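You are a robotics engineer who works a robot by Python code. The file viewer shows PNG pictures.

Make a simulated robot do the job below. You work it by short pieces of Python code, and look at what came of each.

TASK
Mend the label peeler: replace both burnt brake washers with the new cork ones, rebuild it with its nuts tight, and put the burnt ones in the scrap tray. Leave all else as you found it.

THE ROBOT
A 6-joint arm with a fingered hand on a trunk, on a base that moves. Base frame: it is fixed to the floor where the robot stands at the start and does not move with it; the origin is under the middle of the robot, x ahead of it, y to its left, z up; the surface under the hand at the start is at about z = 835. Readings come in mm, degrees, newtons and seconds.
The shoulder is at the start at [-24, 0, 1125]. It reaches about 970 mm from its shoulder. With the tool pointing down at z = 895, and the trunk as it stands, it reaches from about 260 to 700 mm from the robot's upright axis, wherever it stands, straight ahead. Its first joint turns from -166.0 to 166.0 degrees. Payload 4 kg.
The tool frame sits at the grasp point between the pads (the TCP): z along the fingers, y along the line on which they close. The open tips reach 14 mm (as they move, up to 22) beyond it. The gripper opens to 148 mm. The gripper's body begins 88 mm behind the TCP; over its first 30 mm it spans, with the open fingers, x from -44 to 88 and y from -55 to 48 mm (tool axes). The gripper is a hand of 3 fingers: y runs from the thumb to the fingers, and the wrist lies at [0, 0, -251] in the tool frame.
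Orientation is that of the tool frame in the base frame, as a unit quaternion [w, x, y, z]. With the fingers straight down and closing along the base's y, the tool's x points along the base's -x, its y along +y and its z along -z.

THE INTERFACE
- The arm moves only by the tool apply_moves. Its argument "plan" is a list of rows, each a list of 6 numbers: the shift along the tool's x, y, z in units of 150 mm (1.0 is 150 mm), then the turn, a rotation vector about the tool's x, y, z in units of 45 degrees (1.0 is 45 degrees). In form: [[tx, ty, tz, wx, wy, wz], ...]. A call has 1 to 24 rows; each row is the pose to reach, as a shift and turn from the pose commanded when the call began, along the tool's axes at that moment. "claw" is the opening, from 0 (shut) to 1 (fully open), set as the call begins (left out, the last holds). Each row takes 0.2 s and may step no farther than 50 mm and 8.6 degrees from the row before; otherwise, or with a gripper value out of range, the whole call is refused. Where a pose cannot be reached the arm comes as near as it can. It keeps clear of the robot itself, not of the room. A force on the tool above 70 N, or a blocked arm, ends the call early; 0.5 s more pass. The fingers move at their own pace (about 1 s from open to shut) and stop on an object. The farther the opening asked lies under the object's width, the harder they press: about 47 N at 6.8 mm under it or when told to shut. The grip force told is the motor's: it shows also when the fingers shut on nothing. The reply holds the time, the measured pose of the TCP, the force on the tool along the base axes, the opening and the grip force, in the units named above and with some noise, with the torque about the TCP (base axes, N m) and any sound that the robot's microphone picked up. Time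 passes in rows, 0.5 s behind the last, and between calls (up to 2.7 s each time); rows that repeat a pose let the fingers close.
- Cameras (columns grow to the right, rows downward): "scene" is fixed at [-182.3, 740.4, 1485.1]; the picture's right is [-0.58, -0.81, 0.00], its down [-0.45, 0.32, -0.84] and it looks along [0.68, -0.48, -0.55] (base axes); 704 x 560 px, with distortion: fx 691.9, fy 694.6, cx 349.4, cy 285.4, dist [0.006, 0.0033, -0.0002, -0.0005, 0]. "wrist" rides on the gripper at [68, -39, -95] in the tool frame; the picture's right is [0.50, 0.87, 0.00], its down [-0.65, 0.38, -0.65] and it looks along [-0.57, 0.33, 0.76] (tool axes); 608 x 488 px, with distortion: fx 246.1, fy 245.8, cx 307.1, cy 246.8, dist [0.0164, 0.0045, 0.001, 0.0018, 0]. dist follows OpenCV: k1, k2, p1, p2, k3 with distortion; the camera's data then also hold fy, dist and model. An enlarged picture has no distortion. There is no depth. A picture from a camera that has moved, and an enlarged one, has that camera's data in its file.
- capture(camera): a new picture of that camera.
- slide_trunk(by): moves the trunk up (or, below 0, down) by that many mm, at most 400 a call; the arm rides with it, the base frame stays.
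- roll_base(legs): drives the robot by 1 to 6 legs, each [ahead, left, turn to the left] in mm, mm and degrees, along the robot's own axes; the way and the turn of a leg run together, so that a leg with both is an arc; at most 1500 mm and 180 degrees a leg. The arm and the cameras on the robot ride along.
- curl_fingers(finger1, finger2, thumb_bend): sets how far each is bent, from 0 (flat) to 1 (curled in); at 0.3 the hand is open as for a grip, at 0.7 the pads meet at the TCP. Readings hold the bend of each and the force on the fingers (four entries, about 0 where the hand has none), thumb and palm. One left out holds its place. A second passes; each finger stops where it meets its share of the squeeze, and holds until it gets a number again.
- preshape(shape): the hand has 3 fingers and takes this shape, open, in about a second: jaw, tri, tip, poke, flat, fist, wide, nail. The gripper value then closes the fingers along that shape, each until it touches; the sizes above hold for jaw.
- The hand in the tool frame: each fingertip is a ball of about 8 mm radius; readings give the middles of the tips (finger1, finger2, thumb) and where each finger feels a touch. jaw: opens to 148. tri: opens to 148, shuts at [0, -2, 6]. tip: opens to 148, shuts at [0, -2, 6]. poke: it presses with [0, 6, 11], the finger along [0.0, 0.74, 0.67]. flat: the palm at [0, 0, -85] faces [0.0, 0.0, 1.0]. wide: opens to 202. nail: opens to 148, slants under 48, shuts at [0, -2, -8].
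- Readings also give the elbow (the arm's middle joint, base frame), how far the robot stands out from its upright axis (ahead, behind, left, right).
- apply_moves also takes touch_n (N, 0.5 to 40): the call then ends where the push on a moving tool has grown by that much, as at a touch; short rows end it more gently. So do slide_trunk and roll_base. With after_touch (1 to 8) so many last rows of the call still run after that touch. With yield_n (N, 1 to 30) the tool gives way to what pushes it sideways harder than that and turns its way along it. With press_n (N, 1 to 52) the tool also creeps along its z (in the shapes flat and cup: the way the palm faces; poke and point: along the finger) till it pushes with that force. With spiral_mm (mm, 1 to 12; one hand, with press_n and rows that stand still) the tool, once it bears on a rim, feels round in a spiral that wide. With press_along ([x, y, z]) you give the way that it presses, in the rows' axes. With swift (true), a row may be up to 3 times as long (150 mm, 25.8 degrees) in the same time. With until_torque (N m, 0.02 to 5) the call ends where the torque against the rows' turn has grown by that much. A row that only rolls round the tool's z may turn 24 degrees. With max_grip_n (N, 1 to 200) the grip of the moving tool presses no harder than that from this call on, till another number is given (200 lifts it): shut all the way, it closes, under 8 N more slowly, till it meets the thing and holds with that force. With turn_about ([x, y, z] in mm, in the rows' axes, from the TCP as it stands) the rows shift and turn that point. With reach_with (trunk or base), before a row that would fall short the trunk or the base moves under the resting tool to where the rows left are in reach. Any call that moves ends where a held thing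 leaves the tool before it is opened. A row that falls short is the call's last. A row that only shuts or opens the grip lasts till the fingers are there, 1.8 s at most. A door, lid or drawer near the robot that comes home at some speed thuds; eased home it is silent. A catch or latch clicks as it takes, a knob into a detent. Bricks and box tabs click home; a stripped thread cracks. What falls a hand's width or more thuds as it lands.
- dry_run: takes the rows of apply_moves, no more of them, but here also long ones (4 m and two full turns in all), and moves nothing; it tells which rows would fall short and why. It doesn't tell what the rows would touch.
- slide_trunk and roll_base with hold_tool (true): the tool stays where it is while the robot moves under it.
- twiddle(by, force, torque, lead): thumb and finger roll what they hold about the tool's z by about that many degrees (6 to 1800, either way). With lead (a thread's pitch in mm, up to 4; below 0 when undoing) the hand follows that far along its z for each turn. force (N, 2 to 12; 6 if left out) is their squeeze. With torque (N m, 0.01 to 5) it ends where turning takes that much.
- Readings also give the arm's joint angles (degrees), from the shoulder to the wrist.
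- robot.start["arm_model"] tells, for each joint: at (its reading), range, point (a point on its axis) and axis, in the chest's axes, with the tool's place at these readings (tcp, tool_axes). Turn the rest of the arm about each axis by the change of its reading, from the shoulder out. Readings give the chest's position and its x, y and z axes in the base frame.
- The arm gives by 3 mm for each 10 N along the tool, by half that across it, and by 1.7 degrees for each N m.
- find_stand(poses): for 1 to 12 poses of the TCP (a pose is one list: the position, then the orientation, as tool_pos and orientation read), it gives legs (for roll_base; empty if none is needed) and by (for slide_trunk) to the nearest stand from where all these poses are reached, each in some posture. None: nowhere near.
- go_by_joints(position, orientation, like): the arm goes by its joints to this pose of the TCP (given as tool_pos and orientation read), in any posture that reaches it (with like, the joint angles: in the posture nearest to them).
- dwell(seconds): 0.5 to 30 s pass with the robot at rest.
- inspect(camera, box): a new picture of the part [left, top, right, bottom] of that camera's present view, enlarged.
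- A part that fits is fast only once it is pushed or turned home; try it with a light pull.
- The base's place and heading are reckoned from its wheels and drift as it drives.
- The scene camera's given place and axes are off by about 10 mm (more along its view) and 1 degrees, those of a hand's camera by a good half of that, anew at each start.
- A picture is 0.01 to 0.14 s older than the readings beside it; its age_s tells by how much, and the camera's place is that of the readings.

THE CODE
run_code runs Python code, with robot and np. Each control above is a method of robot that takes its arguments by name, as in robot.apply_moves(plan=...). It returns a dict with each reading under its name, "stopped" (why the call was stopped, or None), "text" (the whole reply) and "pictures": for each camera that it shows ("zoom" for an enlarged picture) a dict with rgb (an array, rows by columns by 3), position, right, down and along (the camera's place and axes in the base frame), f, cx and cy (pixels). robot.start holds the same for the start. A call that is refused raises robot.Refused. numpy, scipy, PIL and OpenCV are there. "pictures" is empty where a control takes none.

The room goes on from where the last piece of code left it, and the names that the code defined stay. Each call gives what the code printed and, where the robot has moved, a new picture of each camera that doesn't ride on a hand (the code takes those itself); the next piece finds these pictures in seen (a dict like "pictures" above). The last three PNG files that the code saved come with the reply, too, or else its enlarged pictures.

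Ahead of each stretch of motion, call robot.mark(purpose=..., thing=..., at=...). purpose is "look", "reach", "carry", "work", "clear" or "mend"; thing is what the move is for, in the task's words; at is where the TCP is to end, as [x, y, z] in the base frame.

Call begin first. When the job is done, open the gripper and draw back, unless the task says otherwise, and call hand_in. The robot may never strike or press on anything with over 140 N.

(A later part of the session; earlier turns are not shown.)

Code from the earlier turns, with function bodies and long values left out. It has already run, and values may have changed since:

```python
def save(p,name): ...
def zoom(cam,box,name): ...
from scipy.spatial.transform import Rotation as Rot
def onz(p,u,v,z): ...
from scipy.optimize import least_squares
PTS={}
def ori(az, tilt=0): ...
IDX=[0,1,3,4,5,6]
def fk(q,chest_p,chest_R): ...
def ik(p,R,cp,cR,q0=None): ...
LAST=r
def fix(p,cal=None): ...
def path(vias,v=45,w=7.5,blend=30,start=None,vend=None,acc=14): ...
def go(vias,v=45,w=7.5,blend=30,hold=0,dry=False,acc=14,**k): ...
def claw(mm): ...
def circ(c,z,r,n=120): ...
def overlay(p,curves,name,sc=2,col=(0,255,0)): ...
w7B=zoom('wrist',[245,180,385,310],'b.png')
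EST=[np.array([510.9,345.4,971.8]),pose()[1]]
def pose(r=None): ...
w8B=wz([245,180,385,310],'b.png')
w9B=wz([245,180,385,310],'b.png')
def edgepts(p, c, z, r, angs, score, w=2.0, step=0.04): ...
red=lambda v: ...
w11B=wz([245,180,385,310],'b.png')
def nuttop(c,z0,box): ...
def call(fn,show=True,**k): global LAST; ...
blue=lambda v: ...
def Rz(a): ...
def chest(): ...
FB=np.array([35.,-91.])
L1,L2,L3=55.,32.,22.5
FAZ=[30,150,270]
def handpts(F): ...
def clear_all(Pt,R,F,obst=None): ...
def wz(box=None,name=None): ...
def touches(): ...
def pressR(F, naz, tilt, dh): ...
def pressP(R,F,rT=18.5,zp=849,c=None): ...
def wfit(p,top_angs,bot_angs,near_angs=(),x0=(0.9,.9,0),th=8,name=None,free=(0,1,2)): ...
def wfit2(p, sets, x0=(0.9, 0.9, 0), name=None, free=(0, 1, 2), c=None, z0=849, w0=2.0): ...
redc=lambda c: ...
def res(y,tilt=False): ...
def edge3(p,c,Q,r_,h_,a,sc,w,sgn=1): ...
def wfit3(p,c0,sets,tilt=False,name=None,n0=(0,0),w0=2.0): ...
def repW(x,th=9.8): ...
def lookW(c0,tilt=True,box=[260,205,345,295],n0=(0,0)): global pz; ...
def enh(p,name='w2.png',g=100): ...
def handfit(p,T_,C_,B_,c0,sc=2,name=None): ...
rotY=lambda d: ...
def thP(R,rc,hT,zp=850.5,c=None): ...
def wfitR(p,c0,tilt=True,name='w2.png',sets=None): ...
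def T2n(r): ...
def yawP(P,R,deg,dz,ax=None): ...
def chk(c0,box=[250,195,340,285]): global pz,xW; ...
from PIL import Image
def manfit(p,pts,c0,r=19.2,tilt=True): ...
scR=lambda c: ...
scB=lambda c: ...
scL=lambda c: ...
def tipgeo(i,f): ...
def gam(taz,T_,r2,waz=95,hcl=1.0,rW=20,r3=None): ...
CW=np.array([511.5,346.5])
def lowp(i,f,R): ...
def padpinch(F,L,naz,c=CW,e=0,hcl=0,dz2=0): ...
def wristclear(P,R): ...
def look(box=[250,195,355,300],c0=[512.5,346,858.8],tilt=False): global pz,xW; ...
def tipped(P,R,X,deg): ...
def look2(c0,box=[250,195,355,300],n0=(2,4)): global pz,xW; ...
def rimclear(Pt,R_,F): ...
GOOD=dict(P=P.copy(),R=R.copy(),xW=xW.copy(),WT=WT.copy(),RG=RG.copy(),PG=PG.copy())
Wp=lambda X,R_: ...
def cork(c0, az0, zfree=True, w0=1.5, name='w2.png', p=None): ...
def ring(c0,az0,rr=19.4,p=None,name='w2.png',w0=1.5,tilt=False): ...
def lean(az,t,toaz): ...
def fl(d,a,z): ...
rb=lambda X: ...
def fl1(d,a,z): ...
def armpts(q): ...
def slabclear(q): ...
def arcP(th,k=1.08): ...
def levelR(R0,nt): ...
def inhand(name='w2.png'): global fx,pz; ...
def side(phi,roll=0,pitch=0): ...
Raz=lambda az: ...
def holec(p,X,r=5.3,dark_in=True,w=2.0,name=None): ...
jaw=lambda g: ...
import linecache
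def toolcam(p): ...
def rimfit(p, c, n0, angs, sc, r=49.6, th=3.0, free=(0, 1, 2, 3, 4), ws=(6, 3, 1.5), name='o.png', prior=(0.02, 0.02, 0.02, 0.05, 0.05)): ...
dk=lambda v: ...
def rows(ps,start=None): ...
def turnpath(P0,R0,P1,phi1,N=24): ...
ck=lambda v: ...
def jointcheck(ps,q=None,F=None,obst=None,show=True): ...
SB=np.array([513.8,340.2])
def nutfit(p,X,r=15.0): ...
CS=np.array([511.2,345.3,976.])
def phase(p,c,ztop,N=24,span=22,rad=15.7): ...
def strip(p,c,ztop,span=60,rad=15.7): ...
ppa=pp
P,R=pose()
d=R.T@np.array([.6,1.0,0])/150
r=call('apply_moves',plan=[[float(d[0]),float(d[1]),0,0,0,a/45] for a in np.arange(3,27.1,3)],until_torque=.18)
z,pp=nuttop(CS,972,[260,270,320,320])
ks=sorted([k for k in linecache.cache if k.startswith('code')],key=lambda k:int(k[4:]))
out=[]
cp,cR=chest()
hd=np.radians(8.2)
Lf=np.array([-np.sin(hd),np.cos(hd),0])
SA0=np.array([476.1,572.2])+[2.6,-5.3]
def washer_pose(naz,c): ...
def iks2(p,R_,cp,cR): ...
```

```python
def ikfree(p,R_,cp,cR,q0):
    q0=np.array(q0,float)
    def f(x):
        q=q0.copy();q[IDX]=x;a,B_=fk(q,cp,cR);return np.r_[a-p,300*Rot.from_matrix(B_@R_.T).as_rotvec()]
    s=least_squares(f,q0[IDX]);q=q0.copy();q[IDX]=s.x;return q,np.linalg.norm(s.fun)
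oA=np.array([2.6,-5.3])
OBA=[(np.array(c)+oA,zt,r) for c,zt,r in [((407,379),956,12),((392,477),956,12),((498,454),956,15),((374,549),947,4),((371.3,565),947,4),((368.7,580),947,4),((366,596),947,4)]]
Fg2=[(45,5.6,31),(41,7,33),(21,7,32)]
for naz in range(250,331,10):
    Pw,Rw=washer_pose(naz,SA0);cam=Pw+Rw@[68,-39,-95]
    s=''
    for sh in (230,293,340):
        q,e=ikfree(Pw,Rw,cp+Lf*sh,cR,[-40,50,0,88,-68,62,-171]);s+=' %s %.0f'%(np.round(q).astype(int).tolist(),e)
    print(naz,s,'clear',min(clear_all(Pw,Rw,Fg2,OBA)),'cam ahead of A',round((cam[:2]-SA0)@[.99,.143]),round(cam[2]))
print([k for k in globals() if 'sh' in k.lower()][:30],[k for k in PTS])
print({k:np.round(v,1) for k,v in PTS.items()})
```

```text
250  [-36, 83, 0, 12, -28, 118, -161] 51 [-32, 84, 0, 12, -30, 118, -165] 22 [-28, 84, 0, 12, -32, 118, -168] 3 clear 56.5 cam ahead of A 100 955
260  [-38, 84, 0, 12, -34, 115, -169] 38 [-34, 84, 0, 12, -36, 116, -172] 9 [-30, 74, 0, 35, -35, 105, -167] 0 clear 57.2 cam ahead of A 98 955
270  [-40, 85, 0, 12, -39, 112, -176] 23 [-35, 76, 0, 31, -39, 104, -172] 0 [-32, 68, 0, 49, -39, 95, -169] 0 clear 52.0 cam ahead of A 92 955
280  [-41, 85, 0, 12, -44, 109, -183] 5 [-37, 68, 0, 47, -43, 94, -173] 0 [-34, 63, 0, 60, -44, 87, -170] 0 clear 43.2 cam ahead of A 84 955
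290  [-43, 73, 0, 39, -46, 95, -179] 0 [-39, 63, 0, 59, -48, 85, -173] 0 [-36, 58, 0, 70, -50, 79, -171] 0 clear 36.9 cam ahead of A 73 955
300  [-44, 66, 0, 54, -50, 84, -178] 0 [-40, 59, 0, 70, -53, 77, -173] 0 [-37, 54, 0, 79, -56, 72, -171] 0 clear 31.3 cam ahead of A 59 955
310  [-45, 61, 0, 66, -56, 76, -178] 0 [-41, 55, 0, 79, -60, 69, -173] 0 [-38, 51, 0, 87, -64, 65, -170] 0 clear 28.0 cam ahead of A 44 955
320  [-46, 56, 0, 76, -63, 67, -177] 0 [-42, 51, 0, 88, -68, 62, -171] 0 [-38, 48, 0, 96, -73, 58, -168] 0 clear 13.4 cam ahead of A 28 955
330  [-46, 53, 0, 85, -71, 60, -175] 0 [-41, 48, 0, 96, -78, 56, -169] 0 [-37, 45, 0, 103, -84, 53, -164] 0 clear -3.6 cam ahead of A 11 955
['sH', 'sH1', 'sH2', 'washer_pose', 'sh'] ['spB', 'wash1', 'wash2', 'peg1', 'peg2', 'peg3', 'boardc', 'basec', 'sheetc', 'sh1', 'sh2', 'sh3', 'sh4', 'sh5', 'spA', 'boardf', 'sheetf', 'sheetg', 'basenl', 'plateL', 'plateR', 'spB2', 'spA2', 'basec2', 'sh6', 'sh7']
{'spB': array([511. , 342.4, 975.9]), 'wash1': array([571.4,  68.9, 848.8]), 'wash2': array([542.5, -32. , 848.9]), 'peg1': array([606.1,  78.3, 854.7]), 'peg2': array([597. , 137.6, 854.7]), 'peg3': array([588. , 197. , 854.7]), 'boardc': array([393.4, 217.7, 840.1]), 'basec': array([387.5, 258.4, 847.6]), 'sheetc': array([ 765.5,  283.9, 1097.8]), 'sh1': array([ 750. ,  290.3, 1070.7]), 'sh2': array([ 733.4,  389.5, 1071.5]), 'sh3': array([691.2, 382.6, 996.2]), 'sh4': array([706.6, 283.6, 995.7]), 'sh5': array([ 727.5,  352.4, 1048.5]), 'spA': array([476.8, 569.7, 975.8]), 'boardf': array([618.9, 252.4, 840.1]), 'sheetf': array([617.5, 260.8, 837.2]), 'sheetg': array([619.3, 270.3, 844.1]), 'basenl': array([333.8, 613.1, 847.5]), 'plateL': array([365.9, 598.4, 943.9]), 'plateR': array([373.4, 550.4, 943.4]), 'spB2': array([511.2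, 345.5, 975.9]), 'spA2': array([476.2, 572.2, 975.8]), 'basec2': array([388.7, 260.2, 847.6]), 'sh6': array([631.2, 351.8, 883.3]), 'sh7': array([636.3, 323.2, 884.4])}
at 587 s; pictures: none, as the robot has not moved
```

```python
Sp=np.array([PTS[k] for k in ('sheetc','sh1','sh2','sh3','sh4','sh5','sheetf','sheetg','sh6','sh7')]);Sm=Sp.mean(0);U_,S_,Vt_=np.linalg.svd(Sp-Sm);SN=Vt_[2]*np.sign(-Vt_[2][0]);print(SN,(Sp-Sm)@SN)
def sheetclear(P,R_,F,off=oA,q=None,cpR=None):
    Pp,Rr,Lb=handpts(F);W=P+Pp@R_.T;d=((W-Sm-np.r_[off,0])@SN-Rr).min()
    Ww=np.array([P+R_@[0,0,z] for z in (-180,-251,-300)]);return round(float(d)),round(float(((Ww-Sm-np.r_[off,0])@SN-55).min()))
OBA2=OBA+[(SB,944,50),(SB,977,16)]
for naz in list(range(125,166,5))+[300,310]:
    Pw,Rw=washer_pose(naz,SA0);Rt=Rz(naz-88)@GOOD['R']
    s=''
    for sh in (230,293):
        q0=[-10,60,0,50,30,100,-70] if naz<200 else [-40,50,0,88,-68,62,-171]
        q,e=ikfree(Pw,Rw,cp+Lf*sh,cR,q0);q2,e2=ikfree(Pw+[0,0,50],Rt,cp+Lf*sh,cR,q);q3,e3=ikfree(Pw+[0,0,135],Rt,cp+Lf*sh,cR,q2)
        s+=' %s %.0f q6,7 lifted %s %s'%(np.round(q).astype(int).tolist(),e,np.round(q2[5:]),np.round(q3[5:]))
    print(naz,s,'clear',clear_all(Pw,Rw,Fg2,OBA2)[1:3],'tipped',clear_all(Pw+[0,0,5],Rt,Fg2,OBA2)[1:3],'sheet',sheetclear(Pw,Rw,Fg2))
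```

```text
[-0.86 -0.13  0.5 ] [ 0.37 -0.68  0.83  0.38 -0.03 -0.65  0.15  0.8  -0.57 -0.59]
125  [-11, 56, 0, 72, 49, 71, -85] 0 q6,7 lifted [ 67. -95.] [ 71. -88.] [-5, 55, 0, 74, 47, 74, -89] 0 q6,7 lifted [ 70. -99.] [ 75. -92.] clear [15.2, -6.0] tipped [4.3, -6.0] sheet (41, 58)
130  [-11, 58, 0, 66, 46, 76, -85] 0 q6,7 lifted [ 71. -95.] [ 76. -88.] [-6, 57, 0, 69, 44, 78, -89] 0 q6,7 lifted [ 74. -99.] [ 79. -93.] clear [23.8, -6.0] tipped [14.2, -6.0] sheet (40, 46)
135  [-12, 61, 0, 61, 43, 81, -85] 0 q6,7 lifted [ 75. -95.] [ 81. -89.] [-6, 59, 0, 64, 41, 82, -89] 0 q6,7 lifted [ 78. -99.] [ 84. -94.] clear [32.6, -6.0] tipped [24.1, -6.0] sheet (39, 31)
140  [-12, 64, 0, 54, 40, 85, -85] 0 q6,7 lifted [ 80. -95.] [ 85. -90.] [-7, 62, 0, 59, 38, 87, -90] 0 q6,7 lifted [  82. -100.] [ 88. -94.] clear [41.5, 1.7] tipped [34.0, -6.0] sheet (39, 17)
145  [-13, 67, 0, 48, 38, 91, -85] 0 q6,7 lifted [ 85. -96.] [ 90. -90.] [-8, 64, 0, 53, 36, 91, -91] 0 q6,7 lifted [  87. -100.] [ 92. -95.] clear [50.5, -6.3] tipped [43.9, -2.7] sheet (39, 4)
150  [-14, 71, 0, 40, 36, 96, -85] 0 q6,7 lifted [ 90. -96.] [ 95. -91.] [-8, 67, 0, 47, 33, 96, -91] 0 q6,7 lifted [  91. -101.] [ 97. -96.] clear [59.4, -12.9] tipped [53.7, -12.2] sheet (34, -8)
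155  [-14, 76, 0, 29, 34, 104, -85] 0 q6,7 lifted [ 95. -96.] [101. -92.] [-9, 71, 0, 39, 31, 101, -92] 0 q6,7 lifted [  96. -102.] [102. -98.] clear [68.2, -16.4] tipped [63.3, -20.0] sheet (29, -18)
160  [-15, 84, 0, 12, 33, 113, -83] 4 q6,7 lifted [101. -97.] [107. -92.] [-10, 75, 0, 30, 29, 107, -93] 0 q6,7 lifted [ 101. -103.] [107. -99.] clear [76.8, -15.6] tipped [67.2, -20.0] sheet (25, -28)
165  [-16, 83, 0, 12, 31, 114, -87] 13 q6,7 lifted [108. -96.] [114. -92.] [-11, 84, 0, 12, 28, 118, -92] 1 q6,7 lifted [ 106. -104.] [ 112. -100.] clear [74.9, -10.8] tipped [66.5, -20.0] sheet (21, -37)
300  [-44, 66, 0, 54, -50, 84, -178] 0 q6,7 lifted [  96. -193.] [ 101. -198.] [-40, 59, 0, 70, -53, 77, -173] 0 q6,7 lifted [  87. -189.] [  92. -194.] clear [78.9, 74.9] tipped [78.8, 77.9] sheet (61, 135)
310  [-45, 61, 0, 66, -56, 76, -178] 0 q6,7 lifted [  86. -193.] [  91. -199.] [-41, 55, 0, 79, -60, 69, -173] 0 q6,7 lifted [  78. -189.] [  83. -195.] clear [72.8, 81.6] tipped [72.7, 85.3] sheet (63, 154)
at 587 s; pictures: none, as the robot has not moved
```

```python
P,R=pose();az=np.degrees(np.arctan2(R[1,1],R[0,1]));Ru=ori(az)
robot.mark(purpose='clear',thing='nut of the backing reel',at=[float(P[0]),float(P[1]),1008.])
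ps=[(P,R)]*3+path([(np.r_[P[:2],1008],Ru)],v=20,acc=10)
r=call('apply_moves',plan=rows(ps),claw=claw(50))
print('nut B top',nuttop(CS,972,[260,270,320,320])[0])
robot.mark(purpose='reach',thing='nut of the label reel',at=[float(SA0[0]),float(SA0[1]),971.5])
r=call('roll_base',legs=[[-2,230,0]]);print(r['text'])
pz=wz([230,150,390,310],'w.png')
zs=zoom('scene',[90,335,190,420],'z.png')
```

```text
t 589.5 pos [ 513.5  339.3 1011.1] az -126.8 z [    0.    -6. -1000.] F [0.5, -0.3, -0.1] T [0.01, 0.0, 0.0] gap 51.0 grip 0.0 stop 
   tips [[29.1, 16.1, 6.0], [-29.7, 16.5, 4.5], [0.3, -33.4, 5.9]] bend [0.56, 0.57, 0.56] ff [0.0, 0.0, 0.0, 0.0, 0.1, 0.0] q [-29.7, 36.4, 0.0, 71.7, -4.5, 65.5, 166.4]
   est [ 513.38  339.57 1010.17] innov [ 0.4 -0.9  3.1]
nut B top 971.6
t 592.0 pos [ 480.6  571.7 1009.3] az -127.0 z [   -1.    -2. -1000.] F [0.3, 0.2, -0.1] T [0.0, 0.01, -0.02] gap 51.0 grip 0.0 stop 
   tips [[29.1, 16.1, 6.0], [-29.7, 16.5, 4.5], [0.3, -33.4, 5.9]] bend [0.56, 0.57, 0.56] ff [0.0, 0.0, 0.0, 0.0, 0.0, 0.1] q [-29.6, 36.4, 0.0, 71.8, -4.2, 65.3, 166.2]
   est [ 480.6  571.7 1009.3] innov None
clock: 592.0
tool_pos: [480.6, 571.7, 1009.3]
orientation: [0.001, 0.948, -0.317, 0.0]
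contact_force: [0.3, 0.2, -0.1]
torque: [0.0, 0.01, -0.02]
finger_gap: 51.0
finger_force: 0.0
shape: jaw
bend: [0.56, 0.57, 0.56]
finger forces: [0.0, 0.0, 0.0, 0.0, 0.0, 0.1]
fingertips: [[29.1, 16.1, 6.0], [-29.7, 16.5, 4.5], [0.3, -33.4, 5.9]]
joint angles: [-29.6, 36.4, 0.0, 71.8, -4.2, 65.3, 166.2]
elbow: [224.3, 363.3, 1370.0]
trunk travel left (down, up): [-273.0, 44.0]
robot x, y, heading: [12.4, 207.2, 7.8]
stands out: [620.0, 279.0, 351.0, 260.0]
chest position: [-42.4, 201.7, 1127.6]
chest axes: [[0.9812, 0.1383, -0.1343], [-0.1397, 0.9902, -0.0007], [0.1329, 0.0195, 0.9909]]
at 592 s; pictures: scene, w.png, z.png
```

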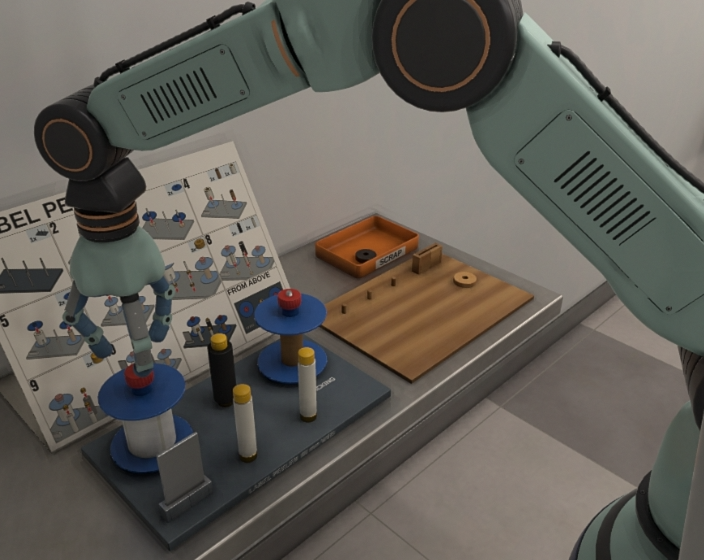

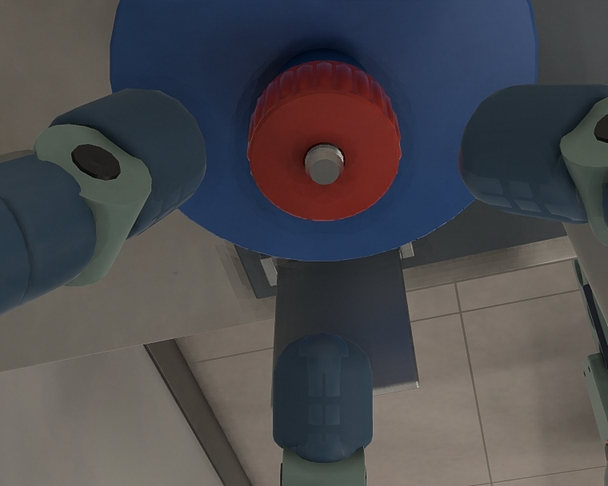

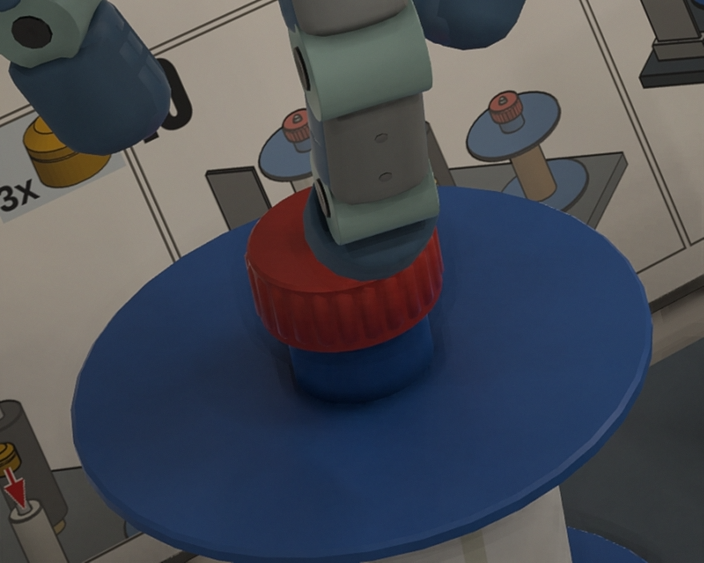

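```python
P,R=pose()
pz=wz([275,160,360,245],None)
f=fix(pz)
def nutc(p,X,z=972.,r=15.0):
    f=fix(p);c=np.array(X[:2],float);a0=np.degrees(np.arctan2(*(f['position'][:2]-c)[[1,0]]))
    for w in (4,1.5):
        e=edgepts(p,c,z-.3,r+.3,a0+180+np.arange(-70,71,4.),red,w=w)
        Q=np.array([onz(f,u,v,z-.3) for u,v in e[:,:2]]);s=least_squares(lambda y:np.hypot(Q[:,0]-y[0],Q[:,1]-y[1])-15.35,c,loss='cauchy',f_scale=.2);c=s.x
    return c
cn=nutc(pz,P);print(cn,P,R.T@(np.r_[cn,972]-P))
overlay(pz,[circ(cn,972,15),circ(cn,976.3,2.9,30),circ(P,972,1,8)],'o.png',sc=1)
A0pic=zoom('scene',[80,345,215,485],'z.png')
zs=robot.inspect(camera='scene',box=[90,345,195,435])['pictures']['zoom']
xs,ns,m,k=rimfit(zs,np.r_[476.1,572.2,941.7],(0,0),np.r_[np.arange(-130,-30,4),np.arange(40,200,4)],blue,free=(2,3,4),ws=(3,1.5),name='o2.png',prior=(.002,.002,.002,.002,.002));print(xs,m,k)
```

```text
[480.51 571.51] [ 480.6  571.7 1009.3] [ 0.02  0.13 37.3 ]
[476.1  572.2  940.85  -0.35   0.55] 0.18 65
at 592 s; pictures: o.png, z.png, o2.png
```

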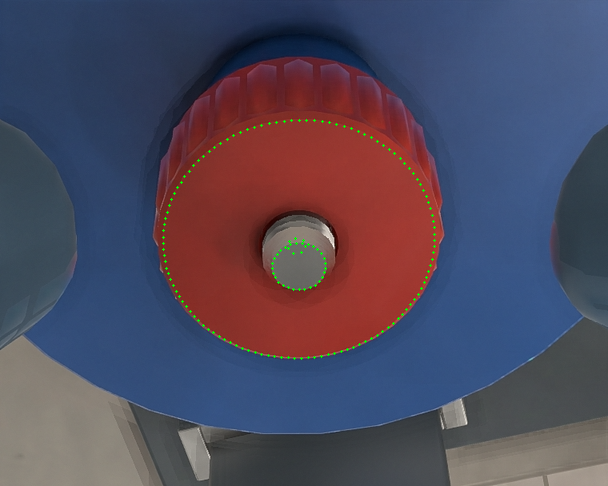

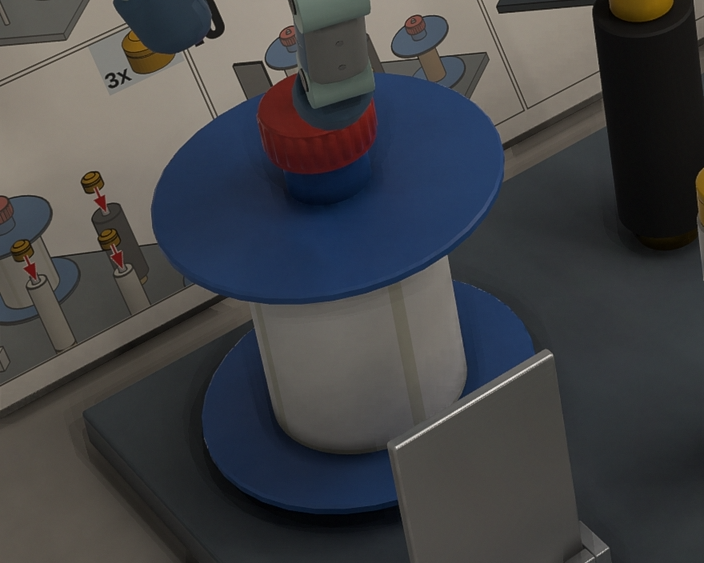

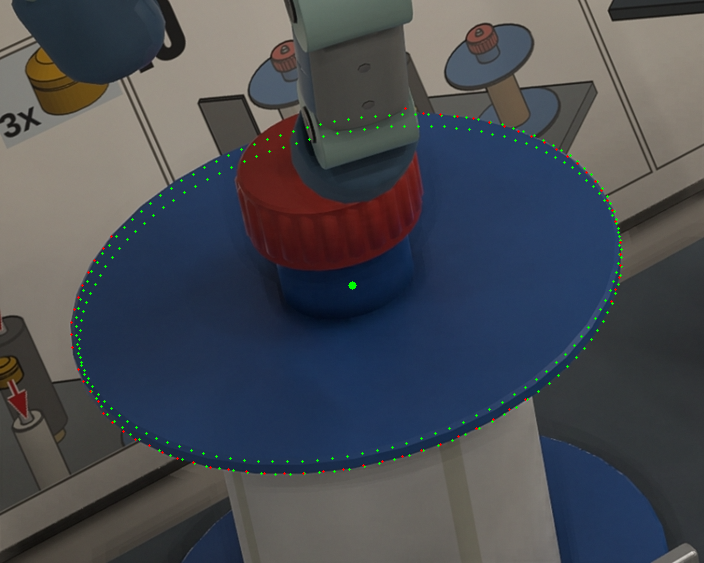

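```python
SA=np.array([480.5,571.5]);az=np.degrees(np.arctan2(R[1,1],R[0,1]));Ru=ori(az)
r=go([(np.r_[SA,971.8],Ru)],v=18,acc=8,claw=claw(46),show=False)
pz=wz([265,185,385,300],None);cn=nutc(pz,SA);print(cn,EST[0]);NA0=pz
P,R=pose();d=R.T@np.r_[(cn-P[:2])*.6,0]/150
robot.mark(purpose='work',thing='nut of the label reel',at=[float(SA[0]),float(SA[1]),972.])
r=call('apply_moves',plan=[[float(d[0]),float(d[1]),0,0,0,0]]*6+[[float(d[0]),float(d[1]),0,0,0,-a/45] for a in (2,5,8)],claw=0,max_grip_n=22)
pz=wz([265,185,385,300],'w.png')
```

```text
[480.16 570.  ] [480.01 569.96 971.24]
t 596.1 pos [479.7 569.3 971.6] az -119.4 z [   -4.     1. -1000.] F [0.9, 0.8, 2.8] T [0.04, 0.02, -0.07] gap 15.6 grip 22.6 stop 
   tips [[12.1, 10.1, 6.0], [-15.7, 5.4, 6.8], [-0.2, -16.2, 5.3]] bend [0.66, 0.65, 0.65] ff [0.0, 0.0, 0.0, 0.0, 0.0, 0.1] q [-29.2, 38.7, 0.0, 73.8, -4.1, 60.9, 158.5]
   est [480.1  569.98 971.24] innov [-0.4  -0.68  0.36]
at 596 s; pictures: scene, w.png
```

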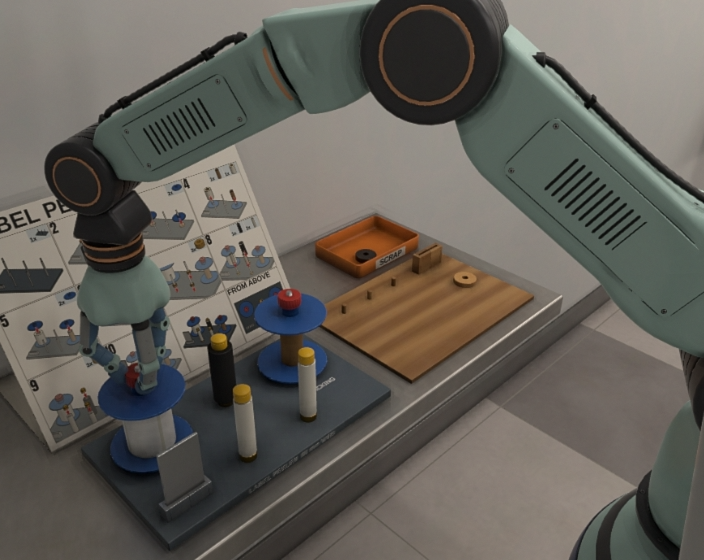

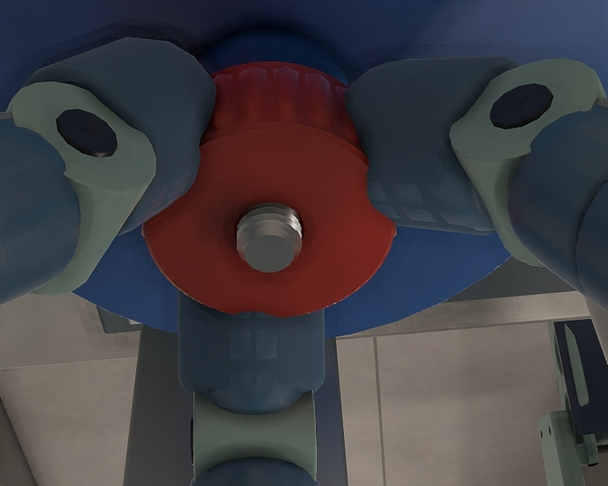

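```python
print(LAST['text'])
zs=zoom('scene',[95,345,185,415],'z.png')
save(NA0,'a.png')
pz2=wz([200,130,450,380],'w.png')
```

```text
clock: 596.1
tool_pos: [479.7, 569.3, 971.6]
orientation: [0.0, 0.967, -0.254, -0.002]
contact_force: [0.9, 0.8, 2.8]
torque: [0.04, 0.02, -0.07]
finger_gap: 15.6
finger_force: 22.6
shape: jaw
bend: [0.66, 0.65, 0.65]
finger forces: [0.0, 0.0, 0.0, 0.0, 0.0, 0.1]
fingertips: [[12.1, 10.1, 6.0], [-15.7, 5.4, 6.8], [-0.2, -16.2, 5.3]]
joint angles: [-29.2, 38.7, 0.0, 73.8, -4.1, 60.9, 158.5]
elbow: [231.5, 366.9, 1357.7]
joints allow a turn about the tool's z of: [10.0, -330.0]
trunk travel left (down, up): [-273.0, 44.0]
robot x, y, heading: [12.5, 206.8, 7.8]
stands out: [623.0, 279.0, 347.0, 260.0]
chest position: [-42.2, 200.4, 1127.4]
chest axes: [[0.9813, 0.1383, -0.1342], [-0.1396, 0.9902, 0.0001], [0.1329, 0.0187, 0.991]]
at 596 s; pictures: z.png, a.png, w.png
```

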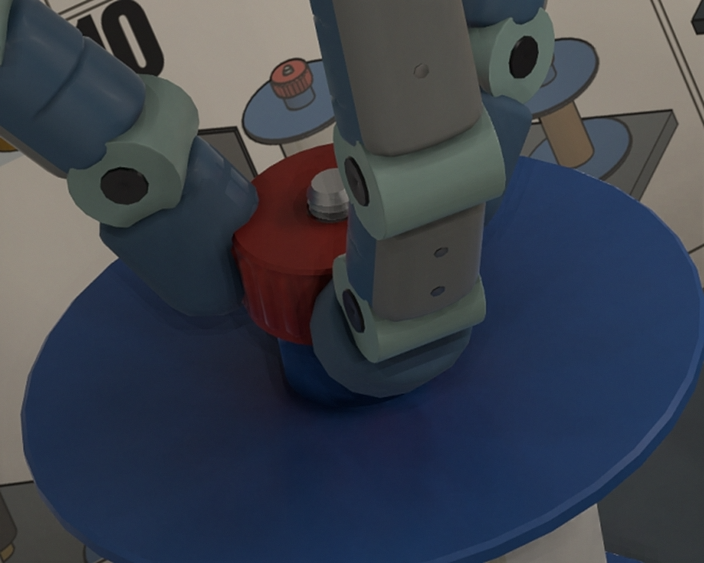

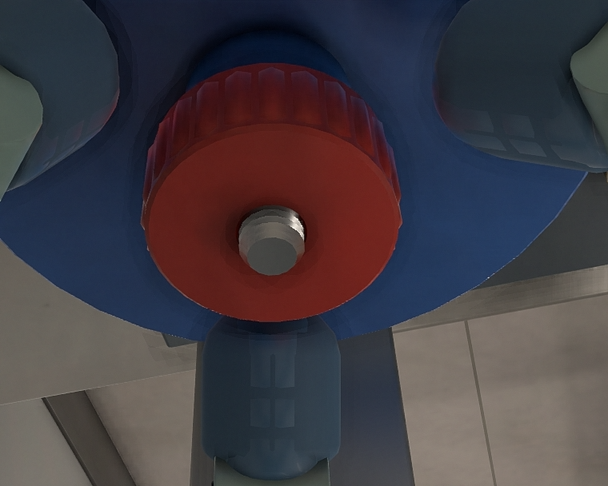

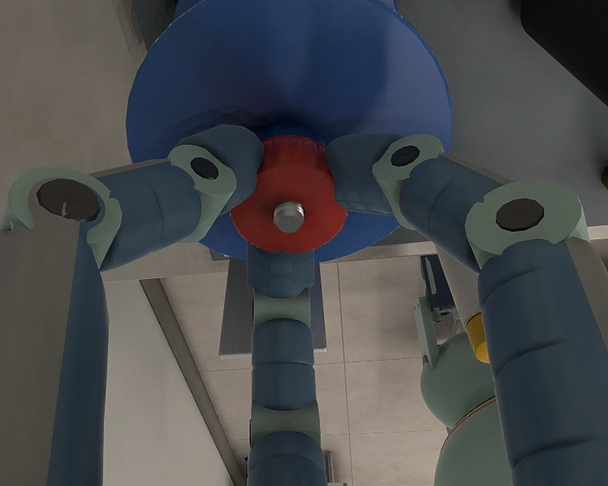

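```python
robot.mark(purpose='mend',thing='nut of the label reel',at=[480.,570.,972.5])
P,R=pose()
r=call('apply_moves',plan=rows([(P,R)]*2+[(np.r_[480.2,570.1,973],R)]*2),claw=claw(42))
pz=wz([265,185,385,300],'a.png');cn=nutc(pz,P);print(cn,EST[0])
print(phase(NA0,np.r_[480.16,570.0],972)[1],phase(pz,cn,972)[1])
r=call('apply_moves',plan=[[0]*6]*5,claw=0,max_grip_n=7.5)
pz=wz([265,185,385,300],'w.png')
```

```text
t 598.0 pos [480.  571.1 974.8] az -119.3 z [   -2.     1. -1000.] F [0.4, -0.3, 0.8] T [-0.01, -0.03, -0.01] gap 41.8 grip 0.1 stop 
   tips [[25.7, 14.1, 6.3], [-26.2, 15.0, 5.9], [-0.7, -29.4, 5.9]] bend [0.59, 0.58, 0.59] ff [0.1, 0.0, 0.0, 0.0, 0.1, 0.0] q [-29.4, 38.5, 0.0, 73.9, -4.2, 61.0, 158.6]
   est [480.06 570.8  974.26] innov [-0.2  1.   1.8]
[478.89 570.92] [480.06 570.8  974.26]
(24, -2.8, 291) (24, 5.0, 319)
t 600.1 pos [479.8 567.3 978.7] az -119.1 z [    1.     4. -1000.] F [3.5, -3.8, 6.7] T [0.07, 0.05, -0.13] gap 19.4 grip 7.8 stop 
   tips [[12.3, 8.9, 5.7], [-16.6, 8.0, 5.8], [0.1, -19.1, 5.5]] bend [0.66, 0.64, 0.65] ff [6.3, 5.0, 0.0, 0.1, 7.2, 0.0] q [-29.2, 38.3, 0.0, 73.8, -4.1, 61.2, 158.1]
   >> mean force: [1.92, -1.8, 5.79]
   >> touch: [[11.1, 7.1, 6.4], [-15.0, 6.9, 5.3], [0.8, -15.9, 5.8]]
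   est [480.06 570.8  974.26] innov [-0.26 -3.5   4.44]
at 600 s; pictures: scene, a.png, w.png
```

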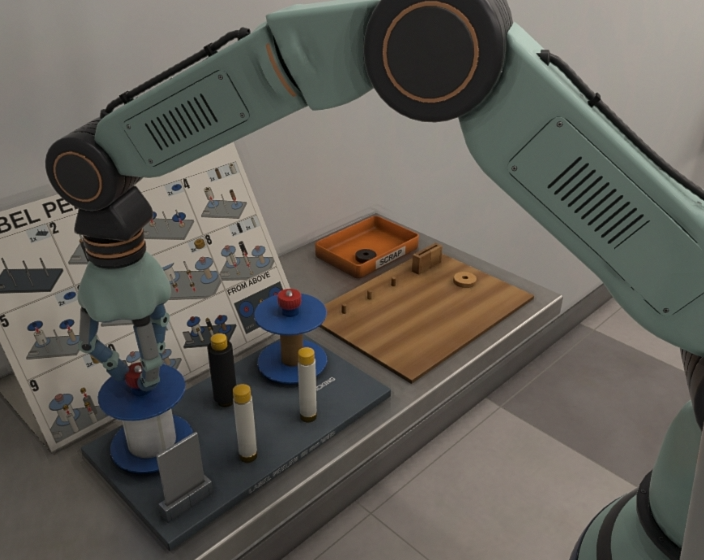

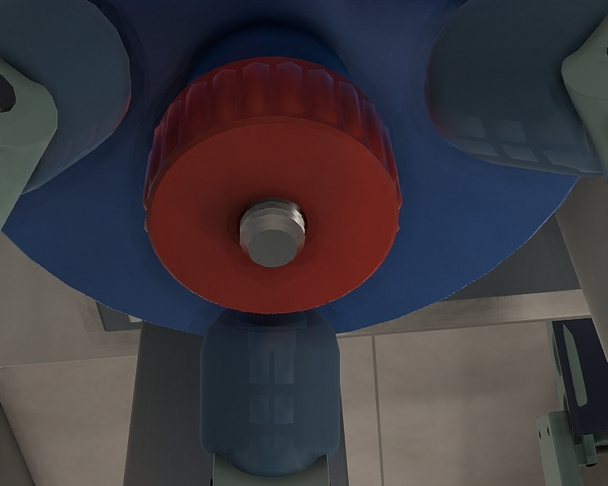

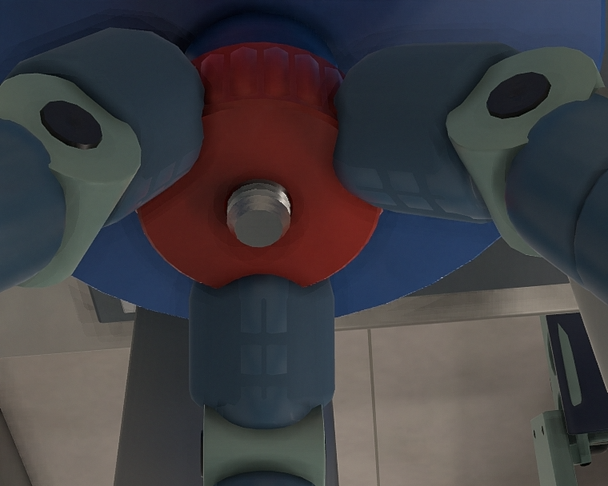

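```python
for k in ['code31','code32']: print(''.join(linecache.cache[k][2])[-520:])
ims=[w7B['rgb'],w8B['rgb'],w9B['rgb'],w11B['rgb']]
Image.fromarray(np.vstack([np.hstack(ims[:2]),np.hstack(ims[2:])])).save('a.png')
zs=zoom('scene',[95,345,185,415],'z.png')
```

```text
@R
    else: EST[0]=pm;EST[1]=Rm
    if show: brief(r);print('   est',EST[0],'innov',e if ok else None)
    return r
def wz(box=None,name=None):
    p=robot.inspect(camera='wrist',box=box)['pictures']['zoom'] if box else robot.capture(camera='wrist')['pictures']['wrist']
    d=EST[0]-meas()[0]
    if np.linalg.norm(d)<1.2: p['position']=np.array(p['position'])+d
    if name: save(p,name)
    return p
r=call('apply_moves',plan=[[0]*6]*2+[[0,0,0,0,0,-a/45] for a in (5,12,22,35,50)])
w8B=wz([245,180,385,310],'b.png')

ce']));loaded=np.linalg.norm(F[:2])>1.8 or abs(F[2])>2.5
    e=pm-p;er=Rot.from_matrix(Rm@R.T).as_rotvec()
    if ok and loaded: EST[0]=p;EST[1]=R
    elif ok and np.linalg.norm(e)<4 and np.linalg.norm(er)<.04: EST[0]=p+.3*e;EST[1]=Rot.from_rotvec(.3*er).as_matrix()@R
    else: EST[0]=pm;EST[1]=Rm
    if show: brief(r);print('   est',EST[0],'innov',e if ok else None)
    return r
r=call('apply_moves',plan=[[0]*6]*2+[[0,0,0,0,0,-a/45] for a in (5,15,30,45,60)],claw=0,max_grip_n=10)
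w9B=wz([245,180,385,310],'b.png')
at 600 s; pictures: a.png, z.png
```

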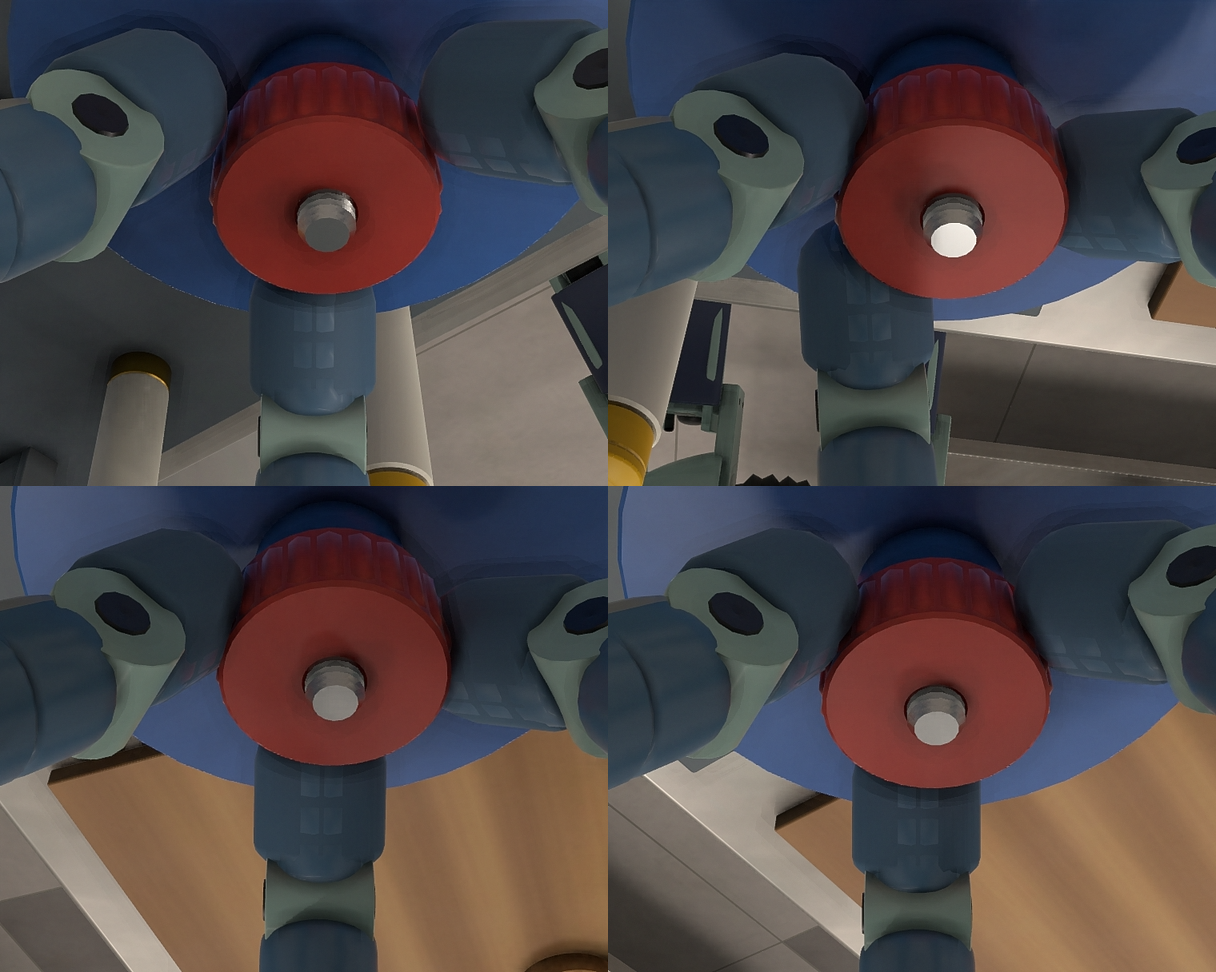

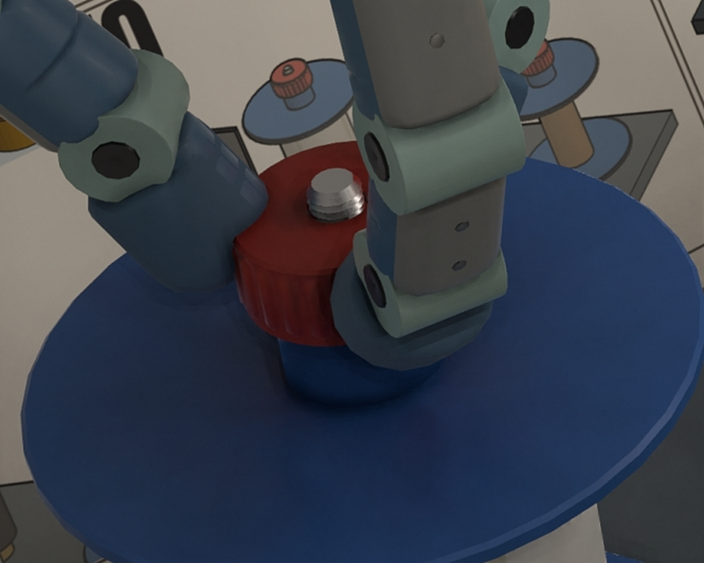

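```python
Ru=ori(-119.2);Pn=np.array([479.6,570.6,972.5])
r=call('apply_moves',plan=rows([(EST[0],Ru)]*3+[(Pn,Ru)]*2),claw=claw(40))
pz=wz([265,185,385,300],'a.png');cn=nutc(pz,Pn);print(cn,EST[0])
r=call('apply_moves',plan=[[0]*6]*2,claw=claw(27),max_grip_n=4)
pz=wz([265,185,385,300],'w.png')
```

```text
t 601.4 pos [478.4 570.5 971. ] az -119.0 z [   -1.     2. -1000.] F [-0.6, 0.2, 0.6] T [0.0, 0.01, 0.0] gap 41.4 grip 0.1 stop 
   tips [[24.2, 14.2, 6.0], [-24.1, 13.8, 6.3], [-0.2, -27.6, 5.8]] bend [0.59, 0.59, 0.59] ff [0.0, 0.0, 0.0, 0.0, 0.0, 0.0] q [-29.4, 38.6, 0.0, 74.1, -4.2, 60.5, 158.1]
   est [478.76 570.53 971.45] innov [-1.2 -0.1 -1.5]
[478.79 569.94] [478.76 570.53 971.45]
t 602.7 pos [480.  571.1 973.5] az -119.0 z [    2.     6. -1000.] F [2.8, -1.1, 8.1] T [0.03, 0.01, -0.08] gap 29.0 grip 4.4 stop 
   tips [[17.0, 10.5, 6.0], [-19.2, 10.6, 5.5], [0.2, -20.7, 5.9]] bend [0.64, 0.63, 0.62] ff [0.3, 0.2, 0.0, 0.0, 0.2, 0.0] q [-29.3, 38.4, 0.0, 74.0, -4.2, 60.7, 158.2]
   >> mean force: [0.6, -0.45, 2.23]
   est [479.63 570.93 972.88] innov [1.24 0.57 2.05]
at 603 s; pictures: scene, a.png, w.png
```

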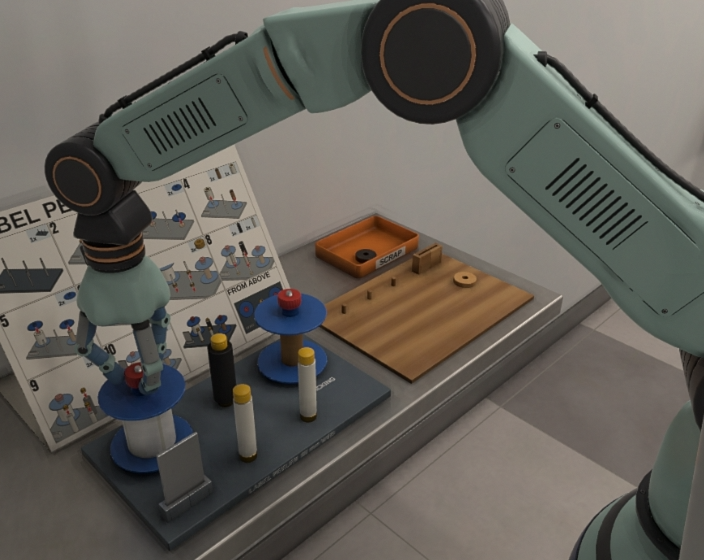

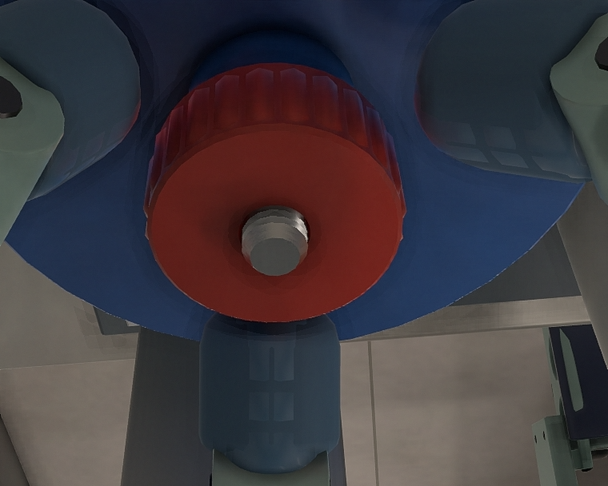

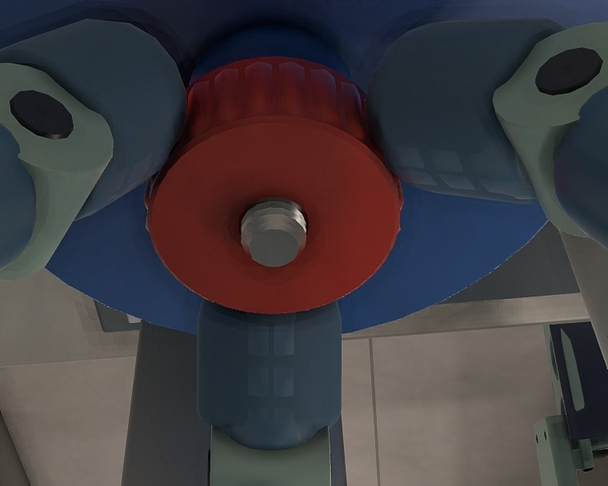

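```python
r=call('dwell',seconds=0.5)
print(r['text'])
pz=wz([265,185,385,300],'w.png')
w=wz(None,'a.png')
zs=zoom('scene',[0,90,300,440],'z.png')
```

```text
t 603.2 pos [480.8 568.4 974.3] az -119.1 z [    2.     6. -1000.] F [3.6, -2.7, 12.7] T [0.01, -0.09, -0.09] gap 28.1 grip 4.2 stop 
   tips [[15.8, 10.3, 5.2], [-19.1, 10.4, 5.6], [-0.4, -20.2, 5.0]] bend [0.65, 0.63, 0.62] ff [0.0, 0.0, 0.1, 0.0, 0.0, 0.0] q [-29.3, 38.3, 0.0, 73.9, -4.2, 60.8, 158.2]
   >> mean force: [3.12, -1.47, 9.38]
   est [479.63 570.93 972.88] innov [ 1.17 -2.53  1.41]
clock: 603.2
tool_pos: [480.8, 568.4, 974.3]
orientation: [-0.003, 0.968, -0.251, 0.0]
contact_force: [3.6, -2.7, 12.7]
mean force: [3.12, -1.47, 9.38]
torque: [0.01, -0.09, -0.09]
finger_gap: 28.1
finger_force: 4.2
shape: jaw
bend: [0.65, 0.63, 0.62]
finger forces: [0.0, 0.0, 0.1, 0.0, 0.0, 0.0]
fingertips: [[15.8, 10.3, 5.2], [-19.1, 10.4, 5.6], [-0.4, -20.2, 5.0]]
joint angles: [-29.3, 38.3, 0.0, 73.9, -4.2, 60.8, 158.2]
elbow: [230.6, 368.8, 1357.7]
trunk travel left (down, up): [-273.0, 44.0]
robot x, y, heading: [12.5, 206.8, 7.8]
stands out: [622.0, 279.0, 349.0, 260.0]
chest position: [-41.3, 199.7, 1127.6]
chest axes: [[0.9813, 0.1384, -0.134], [-0.1396, 0.9902, 0.0005], [0.1327, 0.0182, 0.991]]
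at 603 s; pictures: scene, w.png, a.png, z.png
```

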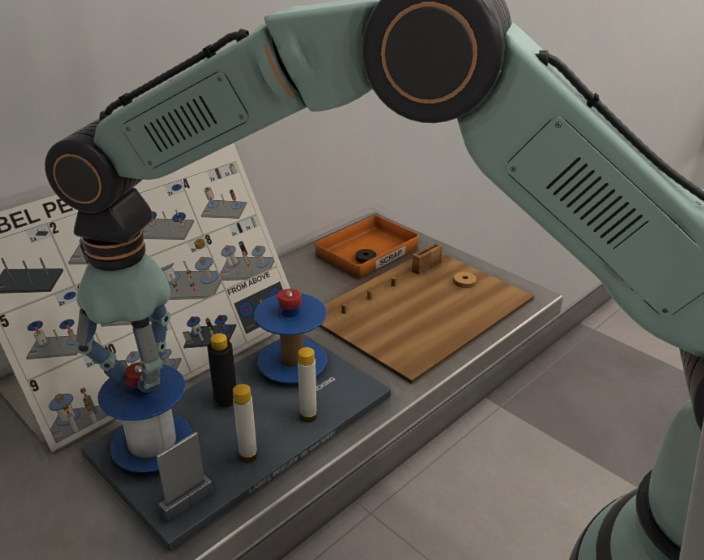

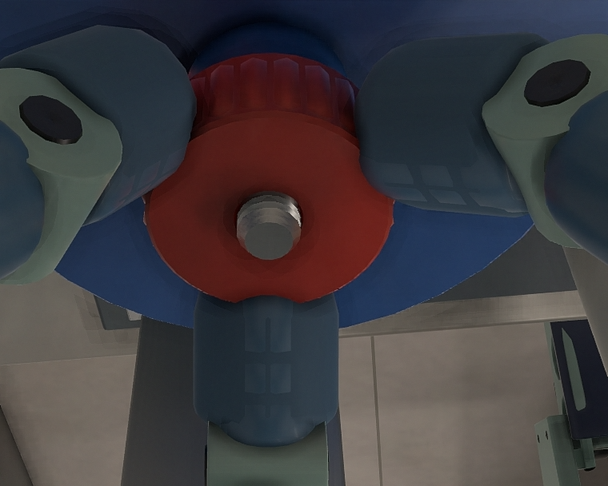

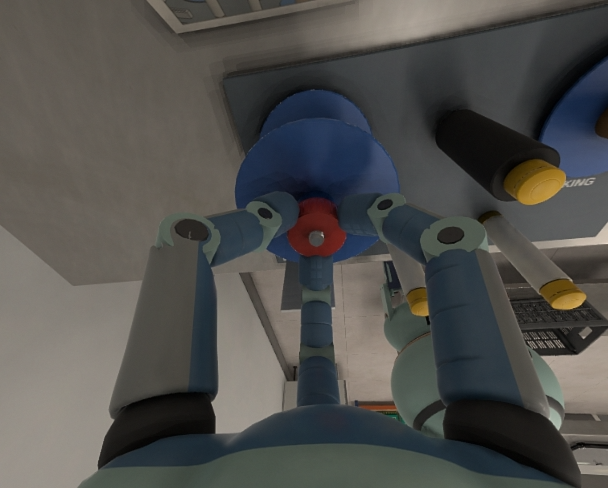

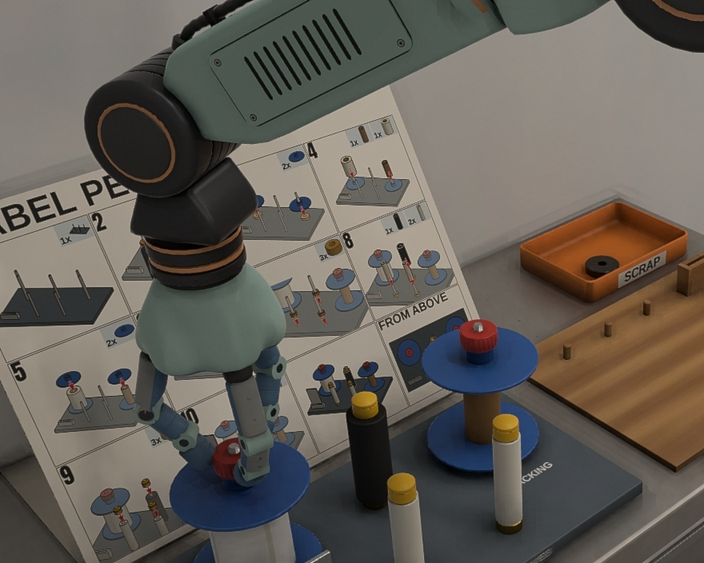

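```python
Ru=ori(-99);Pn=np.array([479.0,570.3,971.8])
P,R=pose()
r=call('apply_moves',plan=rows([(P,R)]*2+[(P+(Pn-P)*k/3,ori(-119+20*k/3)) for k in (1,2,3)]),claw=claw(38))
pz=wz([265,185,385,300],'a.png');cn=nutc(pz,Pn);print(cn,EST[0])
r=call('apply_moves',plan=[[0]*6]*4,claw=claw(25),max_grip_n=5)
pz=wz([265,185,385,300],'w.png')
```

```text
t 606.0 pos [479.5 569.7 970.4] az -99.1 z [   -4.    -2. -1000.] F [0.2, 1.0, -0.1] T [-0.03, 0.01, -0.01] gap 38.0 grip 0.0 stop 
   tips [[24.2, 13.3, 6.2], [-24.1, 13.3, 6.1], [-0.4, -27.5, 5.6]] bend [0.6, 0.6, 0.6] ff [0.1, 0.1, 0.1, 0.0, 0.0, 0.1] q [-29.4, 38.7, 0.0, 74.2, -4.4, 60.6, 138.4]
   est [479.35 569.88 970.82] innov [ 0.5 -0.6 -1.4]
[479.3  570.03] [479.35 569.88 970.82]
t 607.5 pos [479.5 569.6 976.3] az -99.1 z [    0.    -0. -1000.] F [-1.2, 1.5, 13.4] T [0.03, 0.01, 0.03] gap 27.7 grip 5.1 stop 
   tips [[16.9, 9.1, 4.2], [-15.5, 9.7, 3.7], [-0.4, -20.3, 4.3]] bend [0.64, 0.65, 0.63] ff [0.0, 0.0, 0.1, 0.0, 0.0, 0.2] q [-29.5, 38.3, 0.0, 74.0, -4.3, 60.9, 138.4]
   >> mean force: [-0.48, 0.9, 5.02]
   est [479.35 569.88 970.82] innov [ 0.15 -0.28  5.48]
at 607 s; pictures: scene, a.png, w.png
```

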